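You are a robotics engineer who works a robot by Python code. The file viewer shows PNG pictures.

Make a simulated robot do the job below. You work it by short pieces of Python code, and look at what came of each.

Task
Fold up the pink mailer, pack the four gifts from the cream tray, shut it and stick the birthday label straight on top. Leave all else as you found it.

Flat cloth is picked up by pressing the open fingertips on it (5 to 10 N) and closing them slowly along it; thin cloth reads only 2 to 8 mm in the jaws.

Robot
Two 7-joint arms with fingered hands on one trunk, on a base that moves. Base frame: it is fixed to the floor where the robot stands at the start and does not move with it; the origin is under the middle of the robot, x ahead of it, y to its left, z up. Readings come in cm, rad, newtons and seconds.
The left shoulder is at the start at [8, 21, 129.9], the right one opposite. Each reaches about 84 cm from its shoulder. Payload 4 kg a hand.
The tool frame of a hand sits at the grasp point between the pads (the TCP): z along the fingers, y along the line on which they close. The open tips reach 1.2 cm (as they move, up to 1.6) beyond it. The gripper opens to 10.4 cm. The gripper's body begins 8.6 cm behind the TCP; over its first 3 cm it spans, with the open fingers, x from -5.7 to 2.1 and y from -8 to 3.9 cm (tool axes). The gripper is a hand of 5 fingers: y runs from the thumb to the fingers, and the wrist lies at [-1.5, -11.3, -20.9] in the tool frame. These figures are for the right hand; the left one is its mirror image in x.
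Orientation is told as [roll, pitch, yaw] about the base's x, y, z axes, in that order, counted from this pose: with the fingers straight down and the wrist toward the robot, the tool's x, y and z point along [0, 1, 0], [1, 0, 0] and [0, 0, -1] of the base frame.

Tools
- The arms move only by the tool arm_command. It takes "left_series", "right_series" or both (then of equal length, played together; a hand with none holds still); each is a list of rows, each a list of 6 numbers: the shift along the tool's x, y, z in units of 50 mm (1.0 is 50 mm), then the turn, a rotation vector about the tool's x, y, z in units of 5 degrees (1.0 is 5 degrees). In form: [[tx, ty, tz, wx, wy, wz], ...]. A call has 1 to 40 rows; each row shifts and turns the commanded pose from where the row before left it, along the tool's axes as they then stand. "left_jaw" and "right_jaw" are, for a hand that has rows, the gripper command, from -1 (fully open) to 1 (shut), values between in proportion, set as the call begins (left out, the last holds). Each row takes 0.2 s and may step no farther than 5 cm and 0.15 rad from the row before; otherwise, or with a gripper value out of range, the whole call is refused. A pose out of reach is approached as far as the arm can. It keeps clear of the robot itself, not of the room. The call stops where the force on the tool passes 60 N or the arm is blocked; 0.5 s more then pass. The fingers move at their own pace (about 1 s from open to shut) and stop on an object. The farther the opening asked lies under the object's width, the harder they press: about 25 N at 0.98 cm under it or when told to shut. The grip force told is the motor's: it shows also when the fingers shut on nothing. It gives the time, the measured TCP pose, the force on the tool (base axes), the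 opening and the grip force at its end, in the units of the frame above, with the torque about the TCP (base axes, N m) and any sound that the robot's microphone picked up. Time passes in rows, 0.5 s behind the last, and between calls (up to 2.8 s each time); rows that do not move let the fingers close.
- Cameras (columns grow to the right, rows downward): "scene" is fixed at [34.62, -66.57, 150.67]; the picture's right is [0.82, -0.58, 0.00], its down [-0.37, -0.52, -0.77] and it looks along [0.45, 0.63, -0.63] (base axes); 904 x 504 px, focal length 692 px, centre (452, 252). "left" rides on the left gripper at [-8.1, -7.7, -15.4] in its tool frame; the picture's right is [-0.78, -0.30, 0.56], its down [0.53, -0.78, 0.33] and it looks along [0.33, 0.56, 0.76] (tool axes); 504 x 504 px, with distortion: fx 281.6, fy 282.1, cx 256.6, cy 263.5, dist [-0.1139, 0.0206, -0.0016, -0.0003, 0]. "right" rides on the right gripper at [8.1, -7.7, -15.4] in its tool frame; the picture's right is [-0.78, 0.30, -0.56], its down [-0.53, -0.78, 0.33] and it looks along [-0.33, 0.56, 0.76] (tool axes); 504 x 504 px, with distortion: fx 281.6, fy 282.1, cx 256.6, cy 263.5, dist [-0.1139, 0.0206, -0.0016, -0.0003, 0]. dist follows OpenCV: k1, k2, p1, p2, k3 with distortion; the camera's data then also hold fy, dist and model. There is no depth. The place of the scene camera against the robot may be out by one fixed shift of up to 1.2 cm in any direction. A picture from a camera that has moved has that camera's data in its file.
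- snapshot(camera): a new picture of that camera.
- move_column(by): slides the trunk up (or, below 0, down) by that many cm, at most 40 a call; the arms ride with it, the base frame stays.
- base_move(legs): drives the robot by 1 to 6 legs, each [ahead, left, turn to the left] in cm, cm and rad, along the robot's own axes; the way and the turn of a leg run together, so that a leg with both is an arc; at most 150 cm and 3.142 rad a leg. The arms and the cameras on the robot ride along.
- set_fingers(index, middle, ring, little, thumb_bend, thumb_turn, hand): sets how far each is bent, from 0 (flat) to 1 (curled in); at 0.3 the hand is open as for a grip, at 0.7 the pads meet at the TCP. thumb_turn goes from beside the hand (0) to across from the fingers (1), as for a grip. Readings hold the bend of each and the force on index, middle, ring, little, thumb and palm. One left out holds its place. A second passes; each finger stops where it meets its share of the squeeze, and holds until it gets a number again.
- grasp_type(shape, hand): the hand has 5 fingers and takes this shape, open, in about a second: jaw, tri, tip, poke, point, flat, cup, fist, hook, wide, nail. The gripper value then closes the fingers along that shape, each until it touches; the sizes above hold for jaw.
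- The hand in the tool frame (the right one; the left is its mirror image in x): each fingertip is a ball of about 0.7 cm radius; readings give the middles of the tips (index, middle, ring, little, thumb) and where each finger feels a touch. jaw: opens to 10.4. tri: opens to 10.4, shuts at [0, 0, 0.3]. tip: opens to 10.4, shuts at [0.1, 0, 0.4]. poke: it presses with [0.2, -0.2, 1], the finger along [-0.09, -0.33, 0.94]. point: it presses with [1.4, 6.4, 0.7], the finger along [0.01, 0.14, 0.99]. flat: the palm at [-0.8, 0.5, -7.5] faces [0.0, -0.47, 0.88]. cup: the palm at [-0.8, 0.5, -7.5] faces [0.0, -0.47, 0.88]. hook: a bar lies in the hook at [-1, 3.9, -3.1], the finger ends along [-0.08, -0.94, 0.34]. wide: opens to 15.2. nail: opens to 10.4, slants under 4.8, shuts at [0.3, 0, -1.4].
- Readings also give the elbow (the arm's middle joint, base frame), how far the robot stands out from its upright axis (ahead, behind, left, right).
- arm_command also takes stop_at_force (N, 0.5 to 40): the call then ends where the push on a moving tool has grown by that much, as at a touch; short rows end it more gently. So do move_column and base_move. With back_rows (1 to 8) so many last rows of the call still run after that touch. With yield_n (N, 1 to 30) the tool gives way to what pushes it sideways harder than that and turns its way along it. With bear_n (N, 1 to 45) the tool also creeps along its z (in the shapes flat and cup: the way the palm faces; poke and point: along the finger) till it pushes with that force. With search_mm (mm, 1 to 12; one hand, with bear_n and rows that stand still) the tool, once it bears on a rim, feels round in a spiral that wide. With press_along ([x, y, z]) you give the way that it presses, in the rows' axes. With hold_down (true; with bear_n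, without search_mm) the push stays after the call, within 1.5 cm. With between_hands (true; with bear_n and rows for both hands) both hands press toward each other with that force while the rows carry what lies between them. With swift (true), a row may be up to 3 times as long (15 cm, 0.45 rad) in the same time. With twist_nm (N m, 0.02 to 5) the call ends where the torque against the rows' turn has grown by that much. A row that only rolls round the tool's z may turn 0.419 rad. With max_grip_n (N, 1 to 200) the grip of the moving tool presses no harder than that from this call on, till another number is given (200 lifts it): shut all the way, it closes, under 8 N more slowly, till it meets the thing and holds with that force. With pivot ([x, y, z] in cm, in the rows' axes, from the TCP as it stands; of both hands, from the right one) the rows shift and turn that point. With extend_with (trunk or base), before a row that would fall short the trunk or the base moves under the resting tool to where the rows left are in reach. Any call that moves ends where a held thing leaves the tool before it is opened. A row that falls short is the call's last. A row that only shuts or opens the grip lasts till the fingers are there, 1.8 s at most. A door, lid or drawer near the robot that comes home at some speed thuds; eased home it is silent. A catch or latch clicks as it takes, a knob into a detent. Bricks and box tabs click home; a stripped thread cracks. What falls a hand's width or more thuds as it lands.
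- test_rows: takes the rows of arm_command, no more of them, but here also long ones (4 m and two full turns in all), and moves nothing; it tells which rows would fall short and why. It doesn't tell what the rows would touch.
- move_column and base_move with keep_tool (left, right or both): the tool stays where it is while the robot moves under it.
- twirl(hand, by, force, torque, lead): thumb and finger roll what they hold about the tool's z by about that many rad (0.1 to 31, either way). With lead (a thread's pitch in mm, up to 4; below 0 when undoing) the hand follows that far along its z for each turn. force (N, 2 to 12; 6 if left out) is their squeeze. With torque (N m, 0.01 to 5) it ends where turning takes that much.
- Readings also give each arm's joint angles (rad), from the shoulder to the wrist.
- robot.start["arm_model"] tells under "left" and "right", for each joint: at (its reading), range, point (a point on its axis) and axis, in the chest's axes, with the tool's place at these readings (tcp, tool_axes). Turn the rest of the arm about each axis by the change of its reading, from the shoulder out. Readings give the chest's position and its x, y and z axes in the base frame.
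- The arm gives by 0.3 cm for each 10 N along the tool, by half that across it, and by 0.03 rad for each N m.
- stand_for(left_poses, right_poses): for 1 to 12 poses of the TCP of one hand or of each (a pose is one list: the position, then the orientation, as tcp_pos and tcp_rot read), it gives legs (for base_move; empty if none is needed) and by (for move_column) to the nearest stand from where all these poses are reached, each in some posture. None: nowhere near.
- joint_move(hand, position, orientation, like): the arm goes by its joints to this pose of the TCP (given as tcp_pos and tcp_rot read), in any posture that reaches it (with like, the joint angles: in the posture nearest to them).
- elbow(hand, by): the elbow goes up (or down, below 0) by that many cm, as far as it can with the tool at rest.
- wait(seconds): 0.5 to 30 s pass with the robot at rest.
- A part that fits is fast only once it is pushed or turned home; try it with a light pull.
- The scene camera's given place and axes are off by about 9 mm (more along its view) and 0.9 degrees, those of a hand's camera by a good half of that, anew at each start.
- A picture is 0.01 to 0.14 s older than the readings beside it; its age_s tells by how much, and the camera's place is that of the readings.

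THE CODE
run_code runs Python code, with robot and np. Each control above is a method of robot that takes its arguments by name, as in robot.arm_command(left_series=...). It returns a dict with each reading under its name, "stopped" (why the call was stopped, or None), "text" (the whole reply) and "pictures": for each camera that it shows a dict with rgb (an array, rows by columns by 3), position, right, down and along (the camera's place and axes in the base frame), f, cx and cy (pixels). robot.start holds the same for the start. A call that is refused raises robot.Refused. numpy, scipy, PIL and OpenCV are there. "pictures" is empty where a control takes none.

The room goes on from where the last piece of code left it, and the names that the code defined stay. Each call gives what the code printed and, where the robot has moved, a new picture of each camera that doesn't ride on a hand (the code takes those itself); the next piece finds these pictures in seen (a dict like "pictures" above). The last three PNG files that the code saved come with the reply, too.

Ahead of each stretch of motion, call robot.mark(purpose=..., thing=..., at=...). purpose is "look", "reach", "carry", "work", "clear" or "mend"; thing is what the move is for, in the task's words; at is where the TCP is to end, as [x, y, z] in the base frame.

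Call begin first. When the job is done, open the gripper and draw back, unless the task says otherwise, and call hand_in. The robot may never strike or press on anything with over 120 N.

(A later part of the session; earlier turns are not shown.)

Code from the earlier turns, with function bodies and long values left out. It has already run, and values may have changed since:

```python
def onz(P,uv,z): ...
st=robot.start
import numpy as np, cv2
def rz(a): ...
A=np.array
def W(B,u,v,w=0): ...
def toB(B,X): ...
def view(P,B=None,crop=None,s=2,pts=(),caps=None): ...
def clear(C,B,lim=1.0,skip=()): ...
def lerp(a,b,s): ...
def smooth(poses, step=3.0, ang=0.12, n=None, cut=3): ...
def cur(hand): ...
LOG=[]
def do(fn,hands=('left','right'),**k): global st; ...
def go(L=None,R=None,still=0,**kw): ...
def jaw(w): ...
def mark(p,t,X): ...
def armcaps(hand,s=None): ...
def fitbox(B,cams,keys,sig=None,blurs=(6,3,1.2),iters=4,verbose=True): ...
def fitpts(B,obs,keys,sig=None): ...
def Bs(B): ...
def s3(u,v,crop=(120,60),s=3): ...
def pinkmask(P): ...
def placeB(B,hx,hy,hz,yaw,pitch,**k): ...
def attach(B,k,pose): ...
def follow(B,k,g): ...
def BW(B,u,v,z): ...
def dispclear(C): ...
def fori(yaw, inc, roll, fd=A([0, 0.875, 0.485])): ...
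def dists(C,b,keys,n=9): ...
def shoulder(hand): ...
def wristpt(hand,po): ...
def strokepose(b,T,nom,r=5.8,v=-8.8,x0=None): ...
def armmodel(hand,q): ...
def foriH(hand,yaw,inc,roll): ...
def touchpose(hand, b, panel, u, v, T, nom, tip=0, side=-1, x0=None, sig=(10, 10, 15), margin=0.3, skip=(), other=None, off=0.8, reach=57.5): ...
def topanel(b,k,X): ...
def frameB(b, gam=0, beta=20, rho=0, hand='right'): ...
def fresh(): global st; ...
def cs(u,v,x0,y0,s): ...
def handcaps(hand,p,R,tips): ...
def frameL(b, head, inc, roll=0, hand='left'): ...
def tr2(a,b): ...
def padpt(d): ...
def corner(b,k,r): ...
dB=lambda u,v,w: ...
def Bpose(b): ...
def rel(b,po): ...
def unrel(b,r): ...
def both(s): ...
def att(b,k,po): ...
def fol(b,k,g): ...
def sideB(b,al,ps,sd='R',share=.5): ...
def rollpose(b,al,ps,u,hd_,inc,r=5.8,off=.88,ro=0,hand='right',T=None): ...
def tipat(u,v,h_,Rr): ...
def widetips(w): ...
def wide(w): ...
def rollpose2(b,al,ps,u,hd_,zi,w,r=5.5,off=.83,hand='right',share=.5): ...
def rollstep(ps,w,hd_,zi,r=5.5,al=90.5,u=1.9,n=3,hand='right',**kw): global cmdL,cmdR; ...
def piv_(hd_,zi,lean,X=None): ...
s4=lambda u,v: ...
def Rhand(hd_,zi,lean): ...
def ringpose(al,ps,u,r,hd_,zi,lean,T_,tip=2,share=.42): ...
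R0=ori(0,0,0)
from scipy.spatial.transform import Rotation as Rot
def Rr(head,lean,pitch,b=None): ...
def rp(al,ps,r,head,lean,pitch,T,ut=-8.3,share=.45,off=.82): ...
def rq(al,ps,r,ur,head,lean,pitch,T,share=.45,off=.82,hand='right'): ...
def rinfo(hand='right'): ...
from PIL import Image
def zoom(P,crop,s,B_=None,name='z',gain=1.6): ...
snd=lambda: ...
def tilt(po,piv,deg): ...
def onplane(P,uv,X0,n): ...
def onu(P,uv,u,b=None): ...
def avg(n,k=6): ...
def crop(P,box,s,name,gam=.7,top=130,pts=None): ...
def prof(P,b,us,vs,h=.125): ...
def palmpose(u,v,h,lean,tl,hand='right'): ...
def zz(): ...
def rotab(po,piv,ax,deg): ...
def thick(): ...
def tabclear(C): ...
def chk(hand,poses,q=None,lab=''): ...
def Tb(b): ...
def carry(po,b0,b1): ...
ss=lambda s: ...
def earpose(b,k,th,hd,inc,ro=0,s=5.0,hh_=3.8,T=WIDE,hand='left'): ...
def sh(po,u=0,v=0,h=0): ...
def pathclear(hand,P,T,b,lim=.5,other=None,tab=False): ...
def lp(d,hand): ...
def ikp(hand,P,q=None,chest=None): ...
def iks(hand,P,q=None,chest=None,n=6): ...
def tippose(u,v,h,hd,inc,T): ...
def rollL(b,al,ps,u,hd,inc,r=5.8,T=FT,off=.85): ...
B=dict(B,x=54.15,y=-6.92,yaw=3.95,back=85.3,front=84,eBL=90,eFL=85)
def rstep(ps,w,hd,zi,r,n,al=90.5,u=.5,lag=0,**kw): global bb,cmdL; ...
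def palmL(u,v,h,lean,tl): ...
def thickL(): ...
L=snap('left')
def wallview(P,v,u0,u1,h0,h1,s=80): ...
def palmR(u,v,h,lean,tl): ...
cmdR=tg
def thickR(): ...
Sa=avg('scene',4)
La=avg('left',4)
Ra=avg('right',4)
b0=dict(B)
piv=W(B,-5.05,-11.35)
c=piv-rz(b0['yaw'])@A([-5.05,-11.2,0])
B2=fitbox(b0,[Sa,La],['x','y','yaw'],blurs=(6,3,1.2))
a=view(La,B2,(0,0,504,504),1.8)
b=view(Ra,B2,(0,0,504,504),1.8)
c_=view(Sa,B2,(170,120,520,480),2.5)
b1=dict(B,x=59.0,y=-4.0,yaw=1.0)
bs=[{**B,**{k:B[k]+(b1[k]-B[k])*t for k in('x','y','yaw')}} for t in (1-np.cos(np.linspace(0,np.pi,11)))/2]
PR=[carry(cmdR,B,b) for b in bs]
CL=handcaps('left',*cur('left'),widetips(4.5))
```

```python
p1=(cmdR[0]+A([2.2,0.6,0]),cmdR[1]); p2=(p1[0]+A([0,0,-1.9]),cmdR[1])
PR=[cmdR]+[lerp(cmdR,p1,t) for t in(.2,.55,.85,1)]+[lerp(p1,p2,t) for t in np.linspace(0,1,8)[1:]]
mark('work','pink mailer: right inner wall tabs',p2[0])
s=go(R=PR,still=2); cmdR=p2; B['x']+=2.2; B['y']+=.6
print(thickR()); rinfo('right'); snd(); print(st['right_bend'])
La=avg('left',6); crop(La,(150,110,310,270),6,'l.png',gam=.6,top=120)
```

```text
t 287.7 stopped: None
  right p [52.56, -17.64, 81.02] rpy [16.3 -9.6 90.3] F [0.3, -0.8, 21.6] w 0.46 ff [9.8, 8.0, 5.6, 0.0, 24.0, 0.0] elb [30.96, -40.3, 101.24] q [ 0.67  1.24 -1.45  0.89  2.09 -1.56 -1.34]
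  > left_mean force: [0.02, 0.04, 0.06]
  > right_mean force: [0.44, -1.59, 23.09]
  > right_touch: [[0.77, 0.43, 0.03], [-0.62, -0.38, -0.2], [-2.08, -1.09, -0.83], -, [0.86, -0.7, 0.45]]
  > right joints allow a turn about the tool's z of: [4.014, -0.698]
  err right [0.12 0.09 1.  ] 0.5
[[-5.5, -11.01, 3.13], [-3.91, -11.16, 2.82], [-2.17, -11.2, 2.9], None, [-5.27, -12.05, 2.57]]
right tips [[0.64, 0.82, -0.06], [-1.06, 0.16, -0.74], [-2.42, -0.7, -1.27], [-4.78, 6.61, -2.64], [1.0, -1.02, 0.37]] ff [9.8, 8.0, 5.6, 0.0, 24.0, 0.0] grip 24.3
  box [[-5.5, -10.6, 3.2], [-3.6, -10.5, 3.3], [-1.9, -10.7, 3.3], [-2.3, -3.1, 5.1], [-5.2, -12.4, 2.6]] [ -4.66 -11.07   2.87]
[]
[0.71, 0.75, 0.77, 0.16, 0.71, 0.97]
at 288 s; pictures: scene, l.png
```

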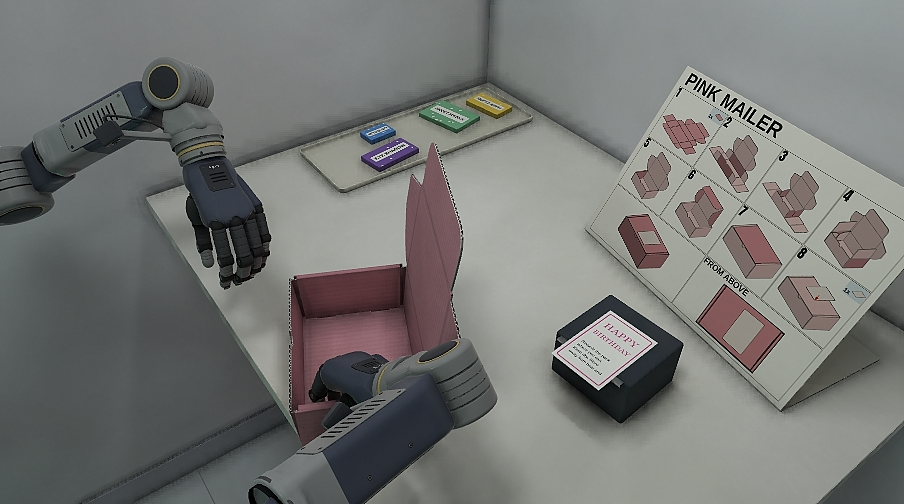

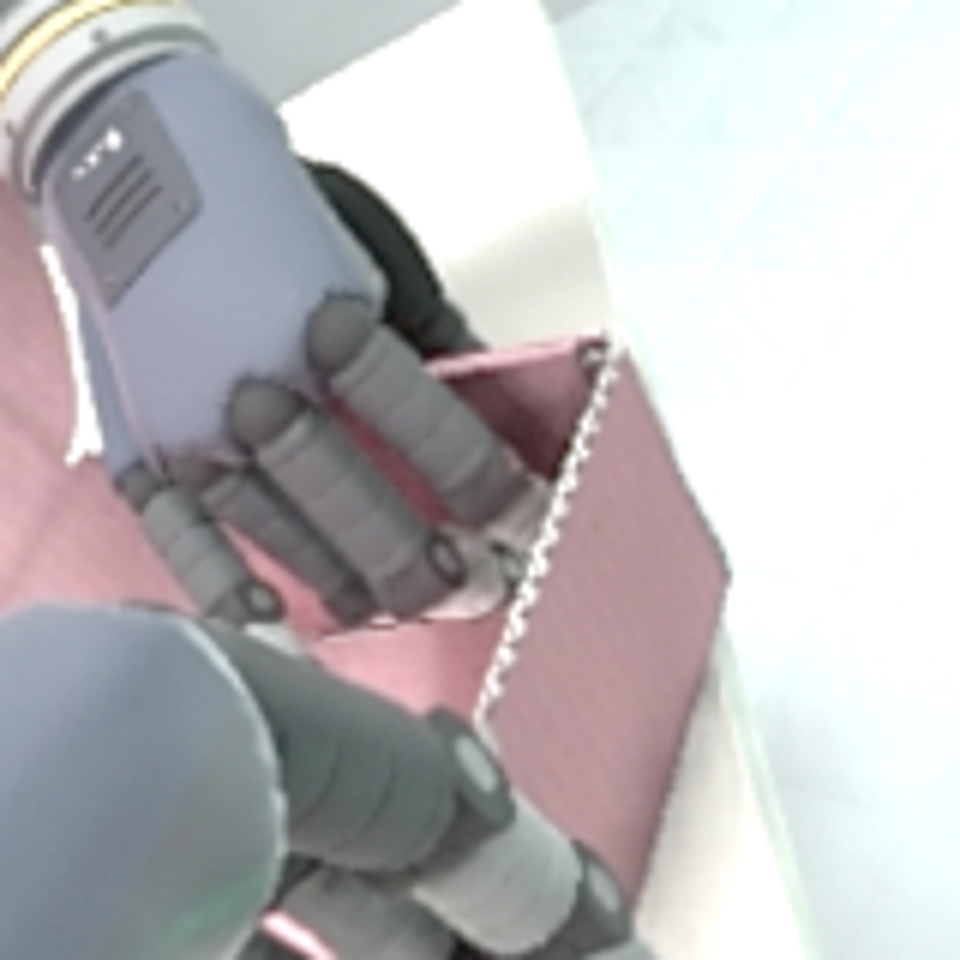

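```python
Ra=avg('right',12); La=avg('left',12); Sa=avg('scene',6)
crop(Ra,(180,200,340,360),6,'r.png',gam=.6,top=120)
crop(La,(180,185,250,235),16,'l.png',gam=.6,top=120)
crop(L,(210,220,330,350),7,'s.png',gam=.6,top=120)
q=robot.snapshot(camera='scene'); print(q['text'][:300], list(q.keys()))
def poseof(r,h):
    return A(r[h+'_tcp_pos']),Rot.from_euler('xyz',r[h+'_tcp_rot']).as_matrix()@R0
for i in list(range(70,96))+list(range(len(LOG)-10,len(LOG))):
    r=LOG[i][2]
    for h in (('right',) if i<100 else ('left','right')):
        p,R=poseof(r,h); T=r.get(h+'_touch')
        if T is None: continue
        print(i,h[0],r['time_s'],[None if (t is None or isinstance(t,str)) else np.round(p+R@A(t),1).tolist() for t in T],r[h+'_finger forces'])
```

```text
taken ['stopped', 'text', 'taken', 'pictures']
70 r 185.0 [[52.8, -11.9, 81.2], [54.5, -11.8, 81.2], None, None, None] [0.8, 0.4, 0.0, 0.1, 0.1, 0.0]
71 r 188.8 [[52.9, -14.1, 81.5], [54.6, -13.8, 81.5], None, None, [53.4, -15.9, 81.9]] [5.0, 0.9, 0.0, 0.0, 10.6, 0.0]
72 r 189.4 [[53.0, -14.2, 81.5], [54.7, -14.0, 81.5], None, None, [53.4, -15.9, 81.8]] [5.5, 1.9, 0.0, 0.1, 12.2, 0.1]
73 r 190.8 [[53.0, -14.7, 80.8], [54.7, -14.4, 81.0], [56.2, -14.3, 81.2], None, [53.7, -16.0, 81.2]] [6.8, 1.8, 1.1, 0.1, 12.4, 0.0]
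74 r 192.9 [[53.1, -15.0, 80.7], [54.7, -14.8, 80.8], [56.4, -14.6, 81.1], None, [53.6, -15.9, 81.1]] [10.9, 1.8, 2.7, 0.1, 21.9, 0.1]
75 r 194.8 [[52.8, -15.0, 79.9], [54.6, -14.9, 79.9], [56.3, -14.7, 80.2], None, [53.4, -15.9, 80.2]] [11.7, 3.0, 3.7, 0.1, 21.6, 0.0]
76 r 196.3 [[52.9, -15.1, 80.0], [54.5, -14.8, 80.1], [56.2, -14.6, 80.3], [58.2, -14.5, 86.2], [53.5, -16.0, 80.0]] [5.8, 0.7, 2.1, 7.8, 17.5, 0.1]
77 r 198.0 [[53.0, -15.2, 79.5], [54.8, -15.1, 79.8], [56.3, -14.8, 79.9], [58.2, -14.7, 86.1], [53.6, -16.0, 79.7]] [5.9, 0.4, 2.0, 9.8, 15.6, 0.0]
78 r 199.3 [None, None, [56.3, -14.6, 79.9], [58.2, -14.5, 86.2], [53.4, -15.9, 79.5]] [0.1, 0.0, 3.3, 12.5, 14.3, 0.0]
79 r 200.6 [[52.5, -15.3, 86.2], None, [56.4, -14.8, 86.1], [58.3, -14.6, 86.2], [53.5, -16.0, 79.5]] [6.0, 0.0, 4.1, 0.4, 13.6, 0.0]
80 r 201.9 [None, [54.5, -14.3, 79.3], None, None, [53.6, -17.2, 78.0]] [0.0, 0.6, 0.2, 0.0, 10.6, 0.0]
81 r 206.0 [None, None, [57.0, -13.9, 79.9], [60.8, -15.2, 86.4], [54.9, -16.8, 79.0]] [0.1, 0.1, 0.9, 5.9, 0.4, 0.0]
82 r 206.9 [None, [55.5, -14.2, 80.0], None, [60.8, -15.3, 86.3], None] [0.1, 0.6, 0.1, 2.9, 0.0, 0.0]
83 r 208.3 [[53.7, -15.6, 80.2], [55.5, -15.6, 80.0], [57.3, -15.2, 80.0], [60.8, -15.0, 86.3], [54.6, -16.5, 79.3]] [4.0, 2.5, 1.0, 3.2, 6.5, 0.0]
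84 r 210.2 [[53.9, -15.9, 80.2], [55.5, -15.8, 79.8], [57.3, -15.4, 79.9], [61.1, -15.0, 86.4], [54.5, -16.8, 79.0]] [6.4, 2.6, 1.8, 13.0, 10.9, 0.1]
85 r 211.5 [None, [55.5, -15.0, 79.7], [57.4, -14.7, 79.9], [61.0, -15.2, 86.4], [54.5, -16.9, 79.1]] [0.1, 0.8, 0.8, 16.9, 7.7, 0.2]
86 r 213.1 [None, None, [56.9, -14.9, 79.9], [60.8, -15.1, 86.3], [54.3, -16.9, 78.9]] [0.0, 0.0, 2.3, 23.4, 9.8, 1.3]
87 r 214.4 [None, [55.2, -15.2, 79.4], [57.0, -14.9, 79.9], [60.9, -15.1, 86.3], [54.4, -16.8, 79.0]] [0.1, 0.3, 0.5, 23.2, 8.7, 1.2]
88 r 215.4 [[53.5, -15.6, 79.8], [55.5, -15.2, 79.1], [57.2, -15.0, 79.4], [61.0, -15.1, 86.2], [54.5, -16.8, 79.0]] [3.3, 3.6, 2.1, 18.8, 11.3, 1.4]
89 r 216.7 [[53.7, -15.9, 80.0], None, [57.1, -15.4, 79.5], [60.9, -15.0, 86.2], [54.4, -16.8, 78.9]] [3.9, 0.3, 5.8, 20.0, 11.2, 2.0]
90 r 218.2 [[53.8, -15.8, 80.1], None, [57.0, -15.4, 79.6], [60.9, -15.0, 86.4], [54.4, -16.8, 78.9]] [5.9, 0.0, 5.5, 23.7, 14.7, 7.8]
91 r 218.9 [[53.6, -15.9, 80.0], None, [57.1, -15.4, 79.6], [60.9, -14.9, 86.3], [54.4, -16.8, 78.8]] [5.2, 0.1, 10.8, 22.6, 14.9, 9.1]
92 r 219.8 [[53.4, -16.0, 80.2], [55.2, -15.8, 79.6], [57.1, -15.5, 79.6], [60.9, -15.1, 86.3], [54.5, -16.9, 78.7]] [3.9, 7.5, 9.3, 21.0, 21.2, 9.8]
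93 r 221.1 [None, None, None, [61.0, -15.0, 86.3], [54.5, -16.8, 79.1]] [0.1, 0.0, 0.1, 27.6, 7.9, 8.6]
94 r 222.3 [None, None, None, [61.0, -14.9, 86.4], [54.1, -16.5, 79.6]] [0.0, 0.0, 0.0, 5.9, 4.3, 0.1]
111 l 269.7 [[48.1, 1.7, 80.1], [50.0, 1.7, 79.5], [51.7, 1.8, 79.4], [55.8, 4.1, 85.9], [48.3, 4.3, 79.7]] [4.4, 6.3, 6.1, 4.2, 6.6, 2.9]
111 r 269.7 [[52.4, -5.8, 78.3], [54.4, -6.2, 78.4], None, None, [53.7, -15.2, 78.3]] [2.2, 7.0, 0.1, 0.0, 6.0, 0.0]
112 l 271.2 [[48.2, 2.7, 80.8], [50.0, 2.8, 80.3], [51.8, 2.8, 80.4], None, [49.3, 4.7, 80.4]] [2.6, 3.2, 2.9, 0.1, 2.7, 0.1]
112 r 271.2 [[52.5, -5.8, 78.4], [54.5, -6.1, 78.4], None, None, [53.7, -15.1, 78.3]] [0.7, 7.1, 0.0, 0.0, 7.6, 0.0]
113 l 271.9 [[48.1, 3.0, 80.7], [49.9, 3.0, 80.2], [51.7, 3.2, 80.2], None, [49.0, 4.6, 80.5]] [3.4, 4.9, 4.6, 0.0, 13.5, 0.1]
113 r 271.9 [[52.5, -5.9, 78.4], [54.5, -6.0, 78.3], None, None, [53.7, -15.2, 78.4]] [2.3, 7.0, 0.0, 0.0, 6.1, 0.0]
114 l 273.3 [[48.3, 3.7, 80.8], [49.8, 3.7, 80.4], [51.6, 3.9, 80.3], None, [49.2, 4.8, 80.2]] [3.2, 3.0, 3.1, 0.0, 8.3, 0.1]
114 r 273.3 [[52.5, -5.7, 78.4], [54.5, -5.9, 78.4], None, None, [53.7, -14.7, 78.2]] [2.0, 7.1, 0.0, 0.1, 6.4, 0.0]
115 l 275.6 [[48.2, 3.8, 80.5], [49.7, 3.7, 79.9], [51.3, 3.8, 79.7], [55.9, 4.4, 86.3], [49.6, 4.8, 79.9]] [4.3, 5.7, 6.0, 4.9, 12.9, 0.0]
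115 r 275.6 [[52.4, -5.8, 78.4], [54.4, -5.9, 78.4], None, None, [53.6, -14.8, 78.3]] [1.0, 6.7, 0.1, 0.0, 7.6, 0.1]
116 r 279.2 [[52.5, -5.7, 78.4], [54.6, -5.7, 78.3], None, None, [53.8, -14.8, 78.3]] [1.9, 6.8, 0.1, 0.0, 7.2, 0.0]
119 r 284.8 [[49.6, -17.7, 82.0], [51.4, -18.4, 81.9], [52.8, -19.0, 81.9], None, [49.9, -18.9, 81.3]] [10.7, 5.4, 3.9, 0.0, 19.3, 0.0]
120 r 287.7 [[51.8, -17.3, 81.3], [53.2, -18.0, 81.0], [54.8, -18.7, 81.0], None, [51.6, -18.3, 80.7]] [9.8, 8.0, 5.6, 0.0, 24.0, 0.0]
at 288 s; pictures: r.png, l.png, s.png
```

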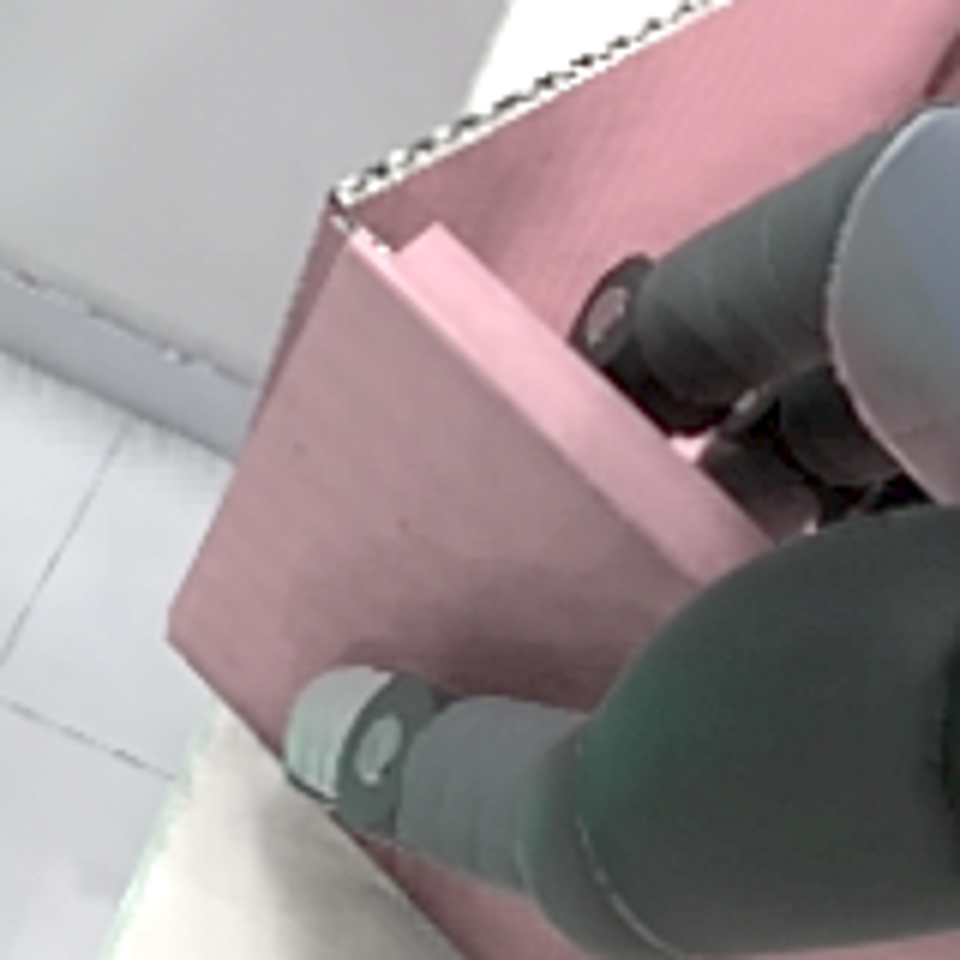

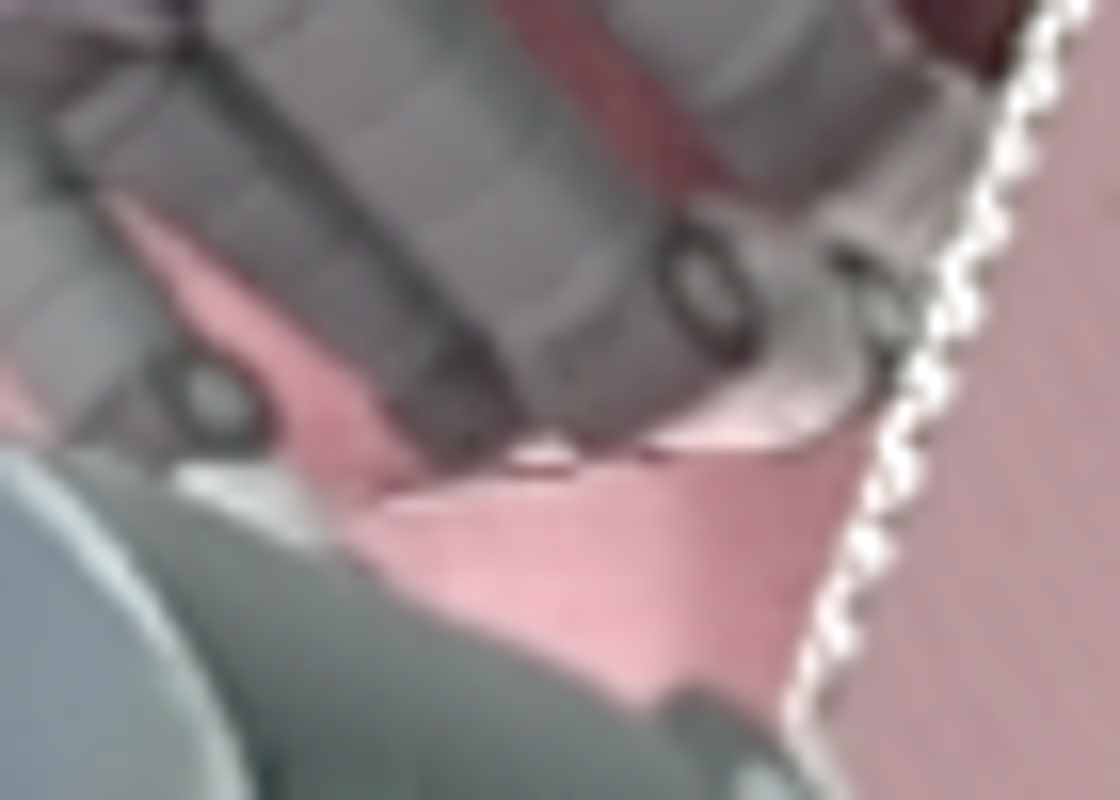

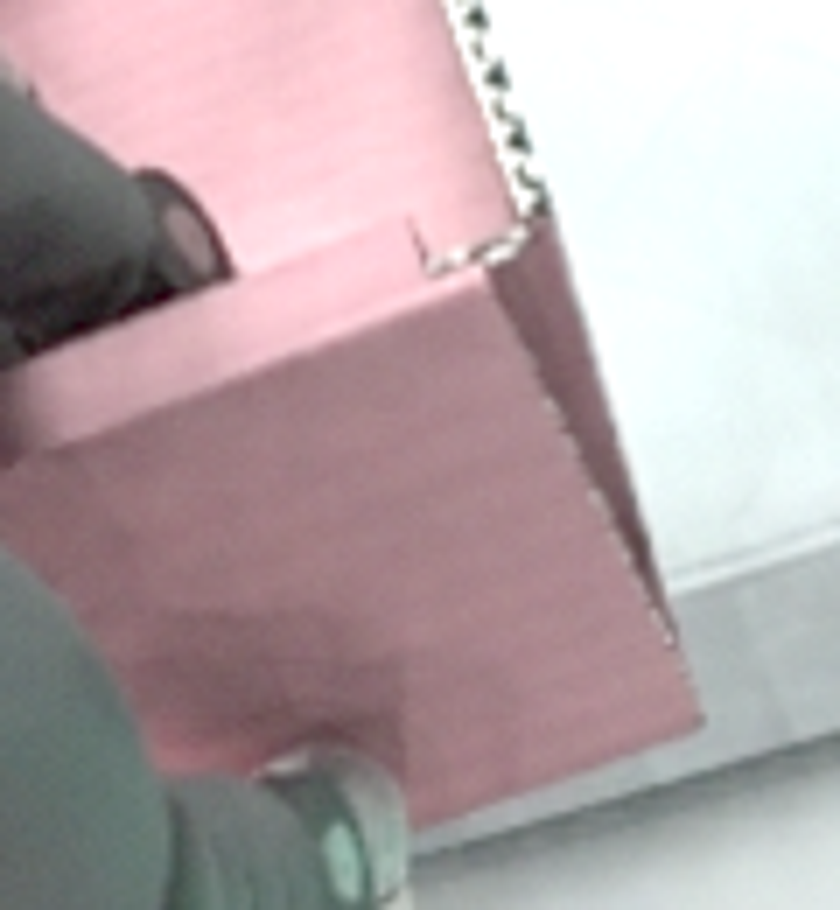

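```python
B2=fitbox(dict(B),[Sa,La],['x','y','yaw'],blurs=(3,1.2))
B.update(x=B2['x'],y=B2['y'],yaw=B2['yaw'])
print(thickR())
pc=cur('right'); print(np.round(toB(B,pc[0]),2))
# front wall corner from the right camera
X=onz(Ra,(180+333/6,200+198/6),78.15+7.75); print('front top corner',np.round(toB(B,X),2))
X=onz(Ra,(180+350/6,200+238/6),78.15+7.95); print('outer top corner',np.round(toB(B,X),2))
X=onz(Ra,(180+437/6,200+222/6),78.15+8.05); print('spacer inner corner',np.round(toB(B,X),2))
X=onz(Ra,(180+168/6,200+635/6),78.05); print('outer bottom corner',np.round(toB(B,X),2))
```

```text
fit {'x': (61.57, 0.04), 'y': (-9.82, 0.07), 'yaw': (-24.56, 0.18)} res 575.0
[[-5.79, -10.82, 3.13], [-4.2, -10.93, 2.82], [-2.46, -10.93, 2.9], None, [-5.53, -11.86, 2.57]]
[ -4.95 -10.86   2.87]
front top corner [ -8.95 -11.     7.75]
outer top corner [ -8.41 -11.43   7.95]
spacer inner corner [ -8.04 -10.57   8.05]
outer bottom corner [ -8.44 -11.17  -0.1 ]
at 288 s; pictures: none, as the robot has not moved
```

```python
c=W(B,-.9,-.17); B.update(x=c[0],y=c[1]); print(B)
t1=palmR(2.3,11.05,9.0,17,10); t2=palmR(2.3,11.05,6.8,19.5,10)
print(np.round(toB(B,t1[0]),2),np.round(toB(B,cmdR[0]),2))
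up=(cur('right')[0],cmdR[1])
PR=smooth([cmdR,lerp(up,t1,.25),t1],step=.6,ang=.07)+[lerp(t1,t2,t) for t in np.linspace(0,1,8)[1:]]
print(len(PR)); iks('right',PR)
T=widetips(3.4).copy(); T[3]=[-4.8,6.6,-2.6]
for i,po in enumerate(PR): print(i,np.round(toB(B,po[0]),1),clear(handcaps('right',*po,T),B,.4))
```

```text
{'x': np.float64(60.6848693958374), 'y': np.float64(-9.600271748285408), 'z': 78.15, 'yaw': -24.560084930629028, 'front': 85, 'pitch': 0, 'roll': 0, 'back': 86.5, 'lid': -1, 'eBR': 90, 'eFR': 90, 'eBL': 90, 'oR': 90, 'sR': 90, 'iR': 90, 'eFL': 90, 'oL': 90, 'sL': 90, 'iL': 90}
[ -4.69 -11.47   2.99] [ -4.12 -10.82   1.87]
18
  0 e 0.02 q [ 0.67  1.23 -1.46  0.87  2.08 -1.56 -1.36] elb [ 31. -40. 101.] wr [ 60. -32.  98.]
  3 e 0.0 q [ 0.77  1.21 -1.44  1.    2.05 -1.47 -1.21] elb [ 29. -42. 100.] wr [ 58. -33.  99.]
  6 e 0.0 q [ 0.88  1.17 -1.45  1.15  2.   -1.34 -1.05] elb [ 26. -43.  99.] wr [ 55. -34.  99.]
  9 e 0.0 q [ 0.98  1.15 -1.48  1.28  1.95 -1.22 -0.89] elb [ 24. -45.  99.] wr [ 52. -34.  99.]
  12 e 0.0 q [ 0.99  1.13 -1.48  1.28  1.95 -1.21 -0.88] elb [ 23. -45.  98.] wr [ 52. -34.  98.]
  15 e 0.0 q [ 0.98  1.12 -1.49  1.25  1.95 -1.21 -0.9 ] elb [ 23. -44.  98.] wr [ 52. -34.  97.]
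  17 e 0.0 q [ 0.97  1.11 -1.49  1.24  1.95 -1.22 -0.9 ] elb [ 24. -44.  98.] wr [ 52. -35.  96.]
  max err 0.02 elb y -45.0 -40.0 elb z 98.0 q6 -1.56 q4 0.87 1.29 q5 1.95 2.08 q7 -1.36 -0.88
0 [ -4.1 -10.8   1.9] [('dR', 'wrist', -1.76), ('table', 'thumb3', 0.27)]
1 [ -4.1 -10.8   2.1] [('dR', 'wrist', -1.36)]
2 [ -4.2 -10.9   2.6] [('dR', 'wrist', -0.63)]
3 [ -4.2 -10.9   2.8] [('dR', 'wrist', 0.14)]
4 [ -4.3 -11.    2.9] [('sR', 'lit1', 0.16), ('iR', 'lit1', 0.16)]
5 [ -4.4 -11.1   2.9] [('oR', 'lit1', 0.26), ('sR', 'lit1', -0.11), ('iR', 'lit1', -0.11)]
6 [ -4.5 -11.2   2.9] [('oR', 'lit1', -0.05), ('sR', 'lit1', -0.2), ('iR', 'lit1', -0.19)]
7 [ -4.5 -11.3   3. ] [('oR', 'lit1', -0.19), ('sR', 'lit1', -0.35), ('iR', 'lit1', -0.35)]
8 [ -4.6 -11.4   3. ] [('oR', 'lit1', -0.33), ('sR', 'lit1', -0.47), ('iR', 'lit1', -0.47)]
9 [ -4.7 -11.4   3. ] [('eBR', 'lit1', 0.37), ('oR', 'lit1', -0.34), ('sR', 'lit1', -0.51), ('iR', 'lit1', -0.48)]
10 [ -4.7 -11.5   3. ] [('eBR', 'lit1', 0.35), ('oR', 'lit1', -0.44), ('sR', 'lit1', -0.56), ('iR', 'lit1', -0.56)]
11 [ -4.7 -11.5   2.7] [('eBR', 'lit1', 0.09), ('oR', 'lit1', -0.68), ('sR', 'lit1', -0.82), ('iR', 'lit1', -0.73)]
12 [ -4.8 -11.5   2.5] [('eBR', 'lit1', -0.19), ('oR', 'lit1', -0.75), ('sR', 'lit1', -0.93), ('iR', 'ring1', -0.75)]
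13 [ -4.8 -11.5   2.2] [('eFR', 'idx1', 0.31), ('eBR', 'lit1', -0.47), ('oR', 'lit1', -0.75), ('sR', 'ring1', -0.77), ('iR', 'ring1', -0.81)]
14 [ -4.8 -11.5   1.9] [('base', 'ring3', 0.35), ('eFR', 'idx1', 0.12), ('eBR', 'lit1', -0.75), ('oR', 'palm', -0.82), ('sR', 'ring1', -1.0), ('iR', 'ring1', -0.81), ('table', 'thumb3', 0.33)]
15 [ -4.9 -11.5   1.6] [('base', 'ring3', 0.06), ('eFR', 'idx1', -0.13), ('eBR', 'lit1', -0.96), ('oR', 'palm', -1.13), ('sR', 'palm', -1.13), ('iR', 'palm', -0.85), ('table', 'thumb3', 0.06)]
16 [ -4.9 -11.5   1.4] [('base', 'ring3', -0.22), ('eFR', 'idx1', -0.34), ('eBR', 'lit1', -0.96), ('oR', 'palm', -1.44), ('sR', 'palm', -1.44), ('iR', 'palm', -1.02), ('table', 'thumb3', -0.21)]
17 [ -4.9 -11.5   1.1] [('base', 'ring3', -0.51), ('eFR', 'idx1', -0.5), ('eBR', 'lit1', -0.96), ('oR', 'palm', -1.66), ('sR', 'palm', -1.6), ('iR', 'palm', -1.06), ('table', 'thumb3', -0.48)]
at 288 s; pictures: none, as the robot has not moved
```

```python
t1=palmR(2.3,11.05,9.4,17,10); t2=palmR(2.3,11.05,6.7,19.5,10)
mark('mend','pink mailer: right wall grip',t1[0])
s=do('set_fingers',hands=('right',),hand='right',index=.6,middle=.6,ring=.6,thumb_bend=.6)
rinfo('right')
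up=(cur('right')[0]+A([0,0,1.0]),cmdR[1])
PR=smooth([cmdR,lerp(up,t1,.2),t1],step=.8,ang=.08)
s=go(R=PR); cmdR=t1; rinfo('right'); snd()
Ra=avg('right',4); La=avg('left',4)
a=view(La,B,(120,90,340,310),4); b=view(Ra,B,(150,180,450,480),880/300)
Image.fromarray(np.hstack([a,b[:880]])).save('v.png')
```

```text
t 289.0 stopped: None
  right p [52.58, -17.75, 79.83] rpy [16.4 -9.3 89.7] F [-0.3, -0.2, 1.2] w 3.88 ff [0.7, 0.0, 0.0, 0.0, 1.1, 0.0] elb [30.95, -40.33, 100.94] q [ 0.68  1.22 -1.46  0.9   2.08 -1.55 -1.35]
  > left_mean force: [0.23, -0.15, -0.33]
  > right_mean force: [0.24, -0.12, 5.21]
  > right_touch: [[1.06, 2.36, 0.39], -, -, -, [-0.09, -1.81, 0.4]]
right tips [[0.94, 2.89, 0.25], [-1.41, 2.21, 0.09], [-2.75, 1.81, -0.1], [-4.85, 6.79, -2.68], [0.22, -2.49, 0.44]] ff [0.7, 0.0, 0.0, 0.0, 1.1, 0.0] grip 0.7
  box [[-6.0, -8.6, 2.2], [-3.7, -8.2, 1.6], [-2.3, -8.0, 1.3], [-1.7, -2.6, 4.0], [-3.3, -13.1, 0.9]] [ -3.98 -10.78   1.68]
t 290.7 stopped: stopped in row 5 (right hand): the held thing left the tool; the commanded pose is now the measured one
  right p [52.27, -17.62, 81.01] rpy [17.2 -9.5 78.4] F [0.1, 0.6, -0.8] w 2.96 ff [0.4, 0.5, 0.0, 0.0, 0.9, 0.0] elb [28.01, -42.44, 100.52] q [ 0.81  1.21 -1.47  1.07  2.06 -1.4  -1.15]
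  > right_touch: [[0.72, 1.74, 0.43], [-1.63, 1.73, 0.29], -, -, [0.98, -1.47, 0.25]]
  > right joints allow a turn about the tool's z of: [3.84, -0.873]
  > stopped in row 5 (right hand): the held thing left the tool; the commanded pose is now the measured one
  err right [ 0.62  0.46 -0.53] 16.8
right tips [[0.58, 2.33, 0.23], [-1.37, 2.16, 0.17], [-2.68, 1.96, 0.09], [-4.85, 6.91, -2.87], [1.06, -2.09, 0.24]] ff [0.4, 0.5, 0.0, 0.0, 0.9, 0.0] grip 0.9
  box [[-5.4, -8.7, 3.2], [-3.6, -8.3, 2.7], [-2.3, -8.2, 2.3], [-0.5, -3.1, 5.3], [-4.9, -13.1, 2.6]] [ -4.32 -10.79   2.86]
[]
at 291 s; pictures: scene, v.png
```

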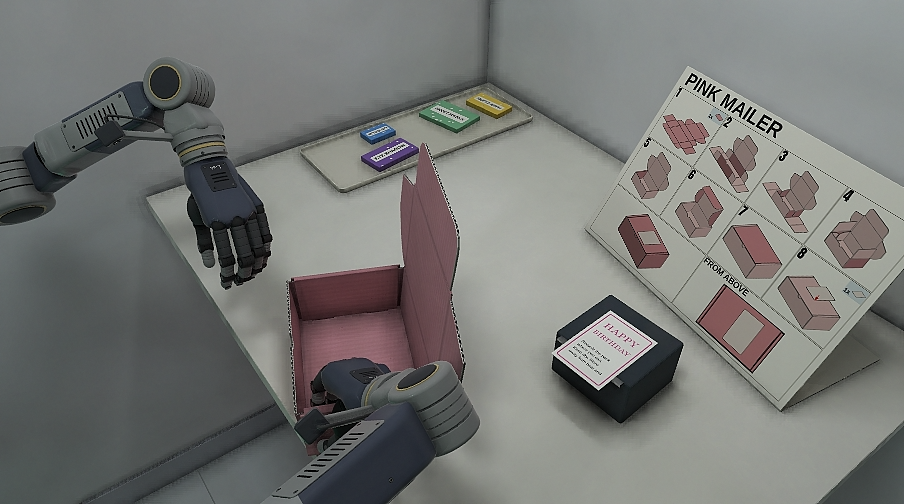

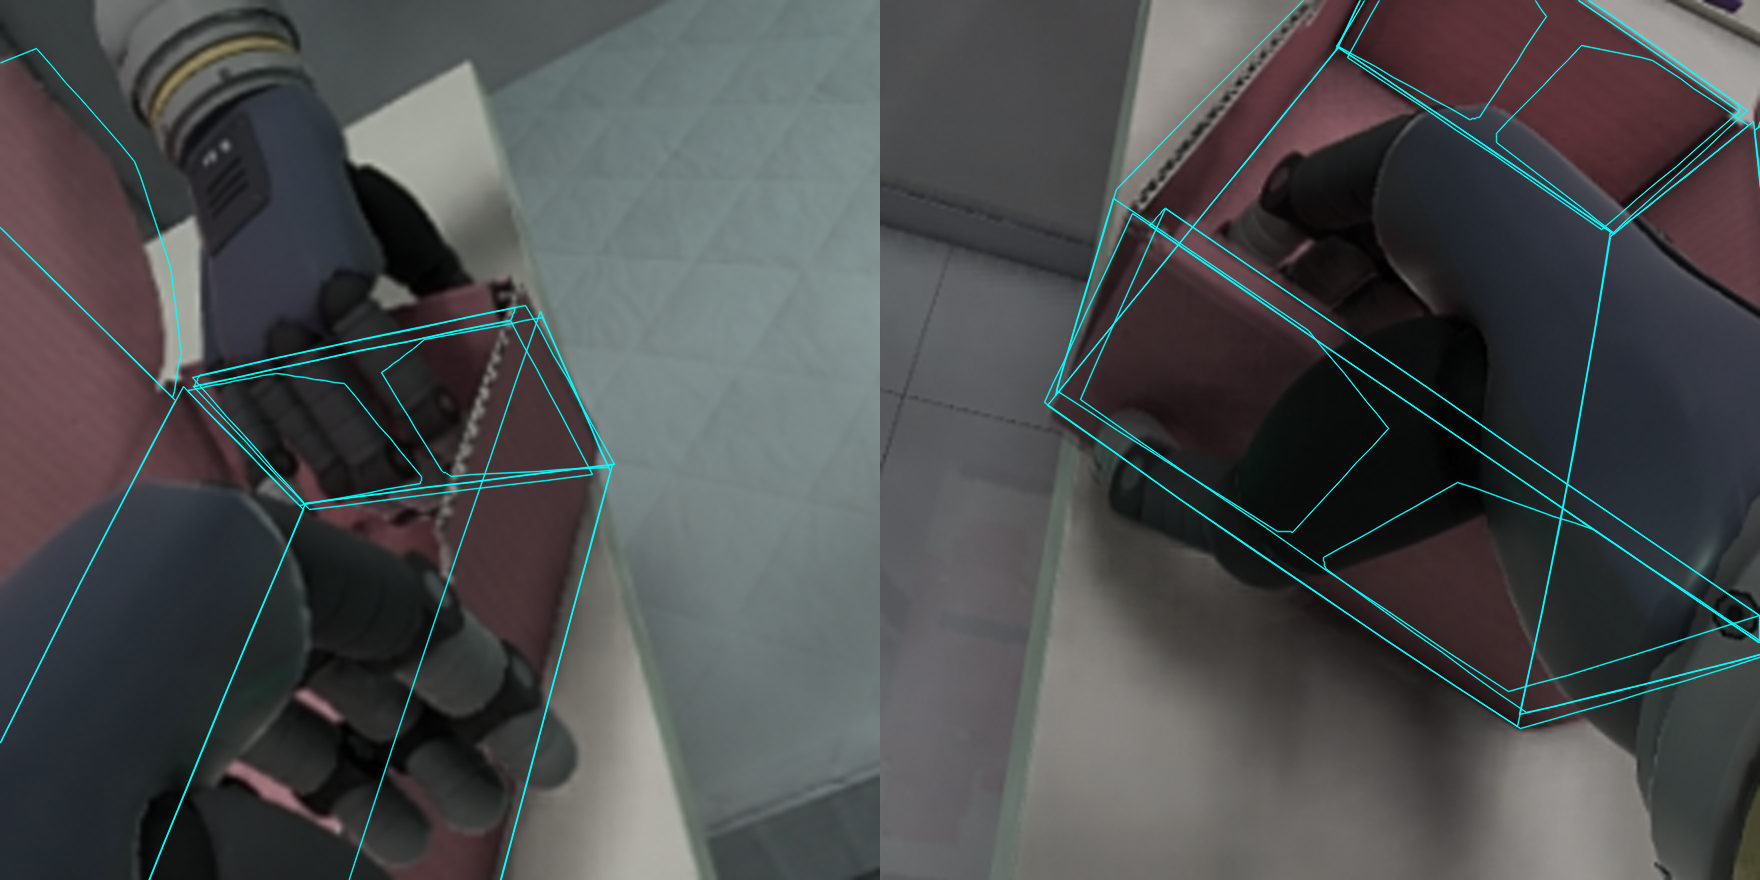

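```python
cmdR=cur('right'); cmdL=cur('left')
Ra=avg('right',12); La=avg('left',12); Sa=avg('scene',6)
print(thickR())
crop(Ra,(190,210,350,370),7,'r.png',gam=.5,top=110)
crop(La,(150,140,280,240),10,'l.png',gam=.5,top=110)
crop(Sa,(270,330,480,504),6,'s.png',gam=.6,top=130)
```

```text
[[-5.51, -9.27, 2.95], [-3.3, -8.68, 2.39], None, None, [-4.98, -12.44, 2.67]]
at 291 s; pictures: r.png, l.png, s.png
```

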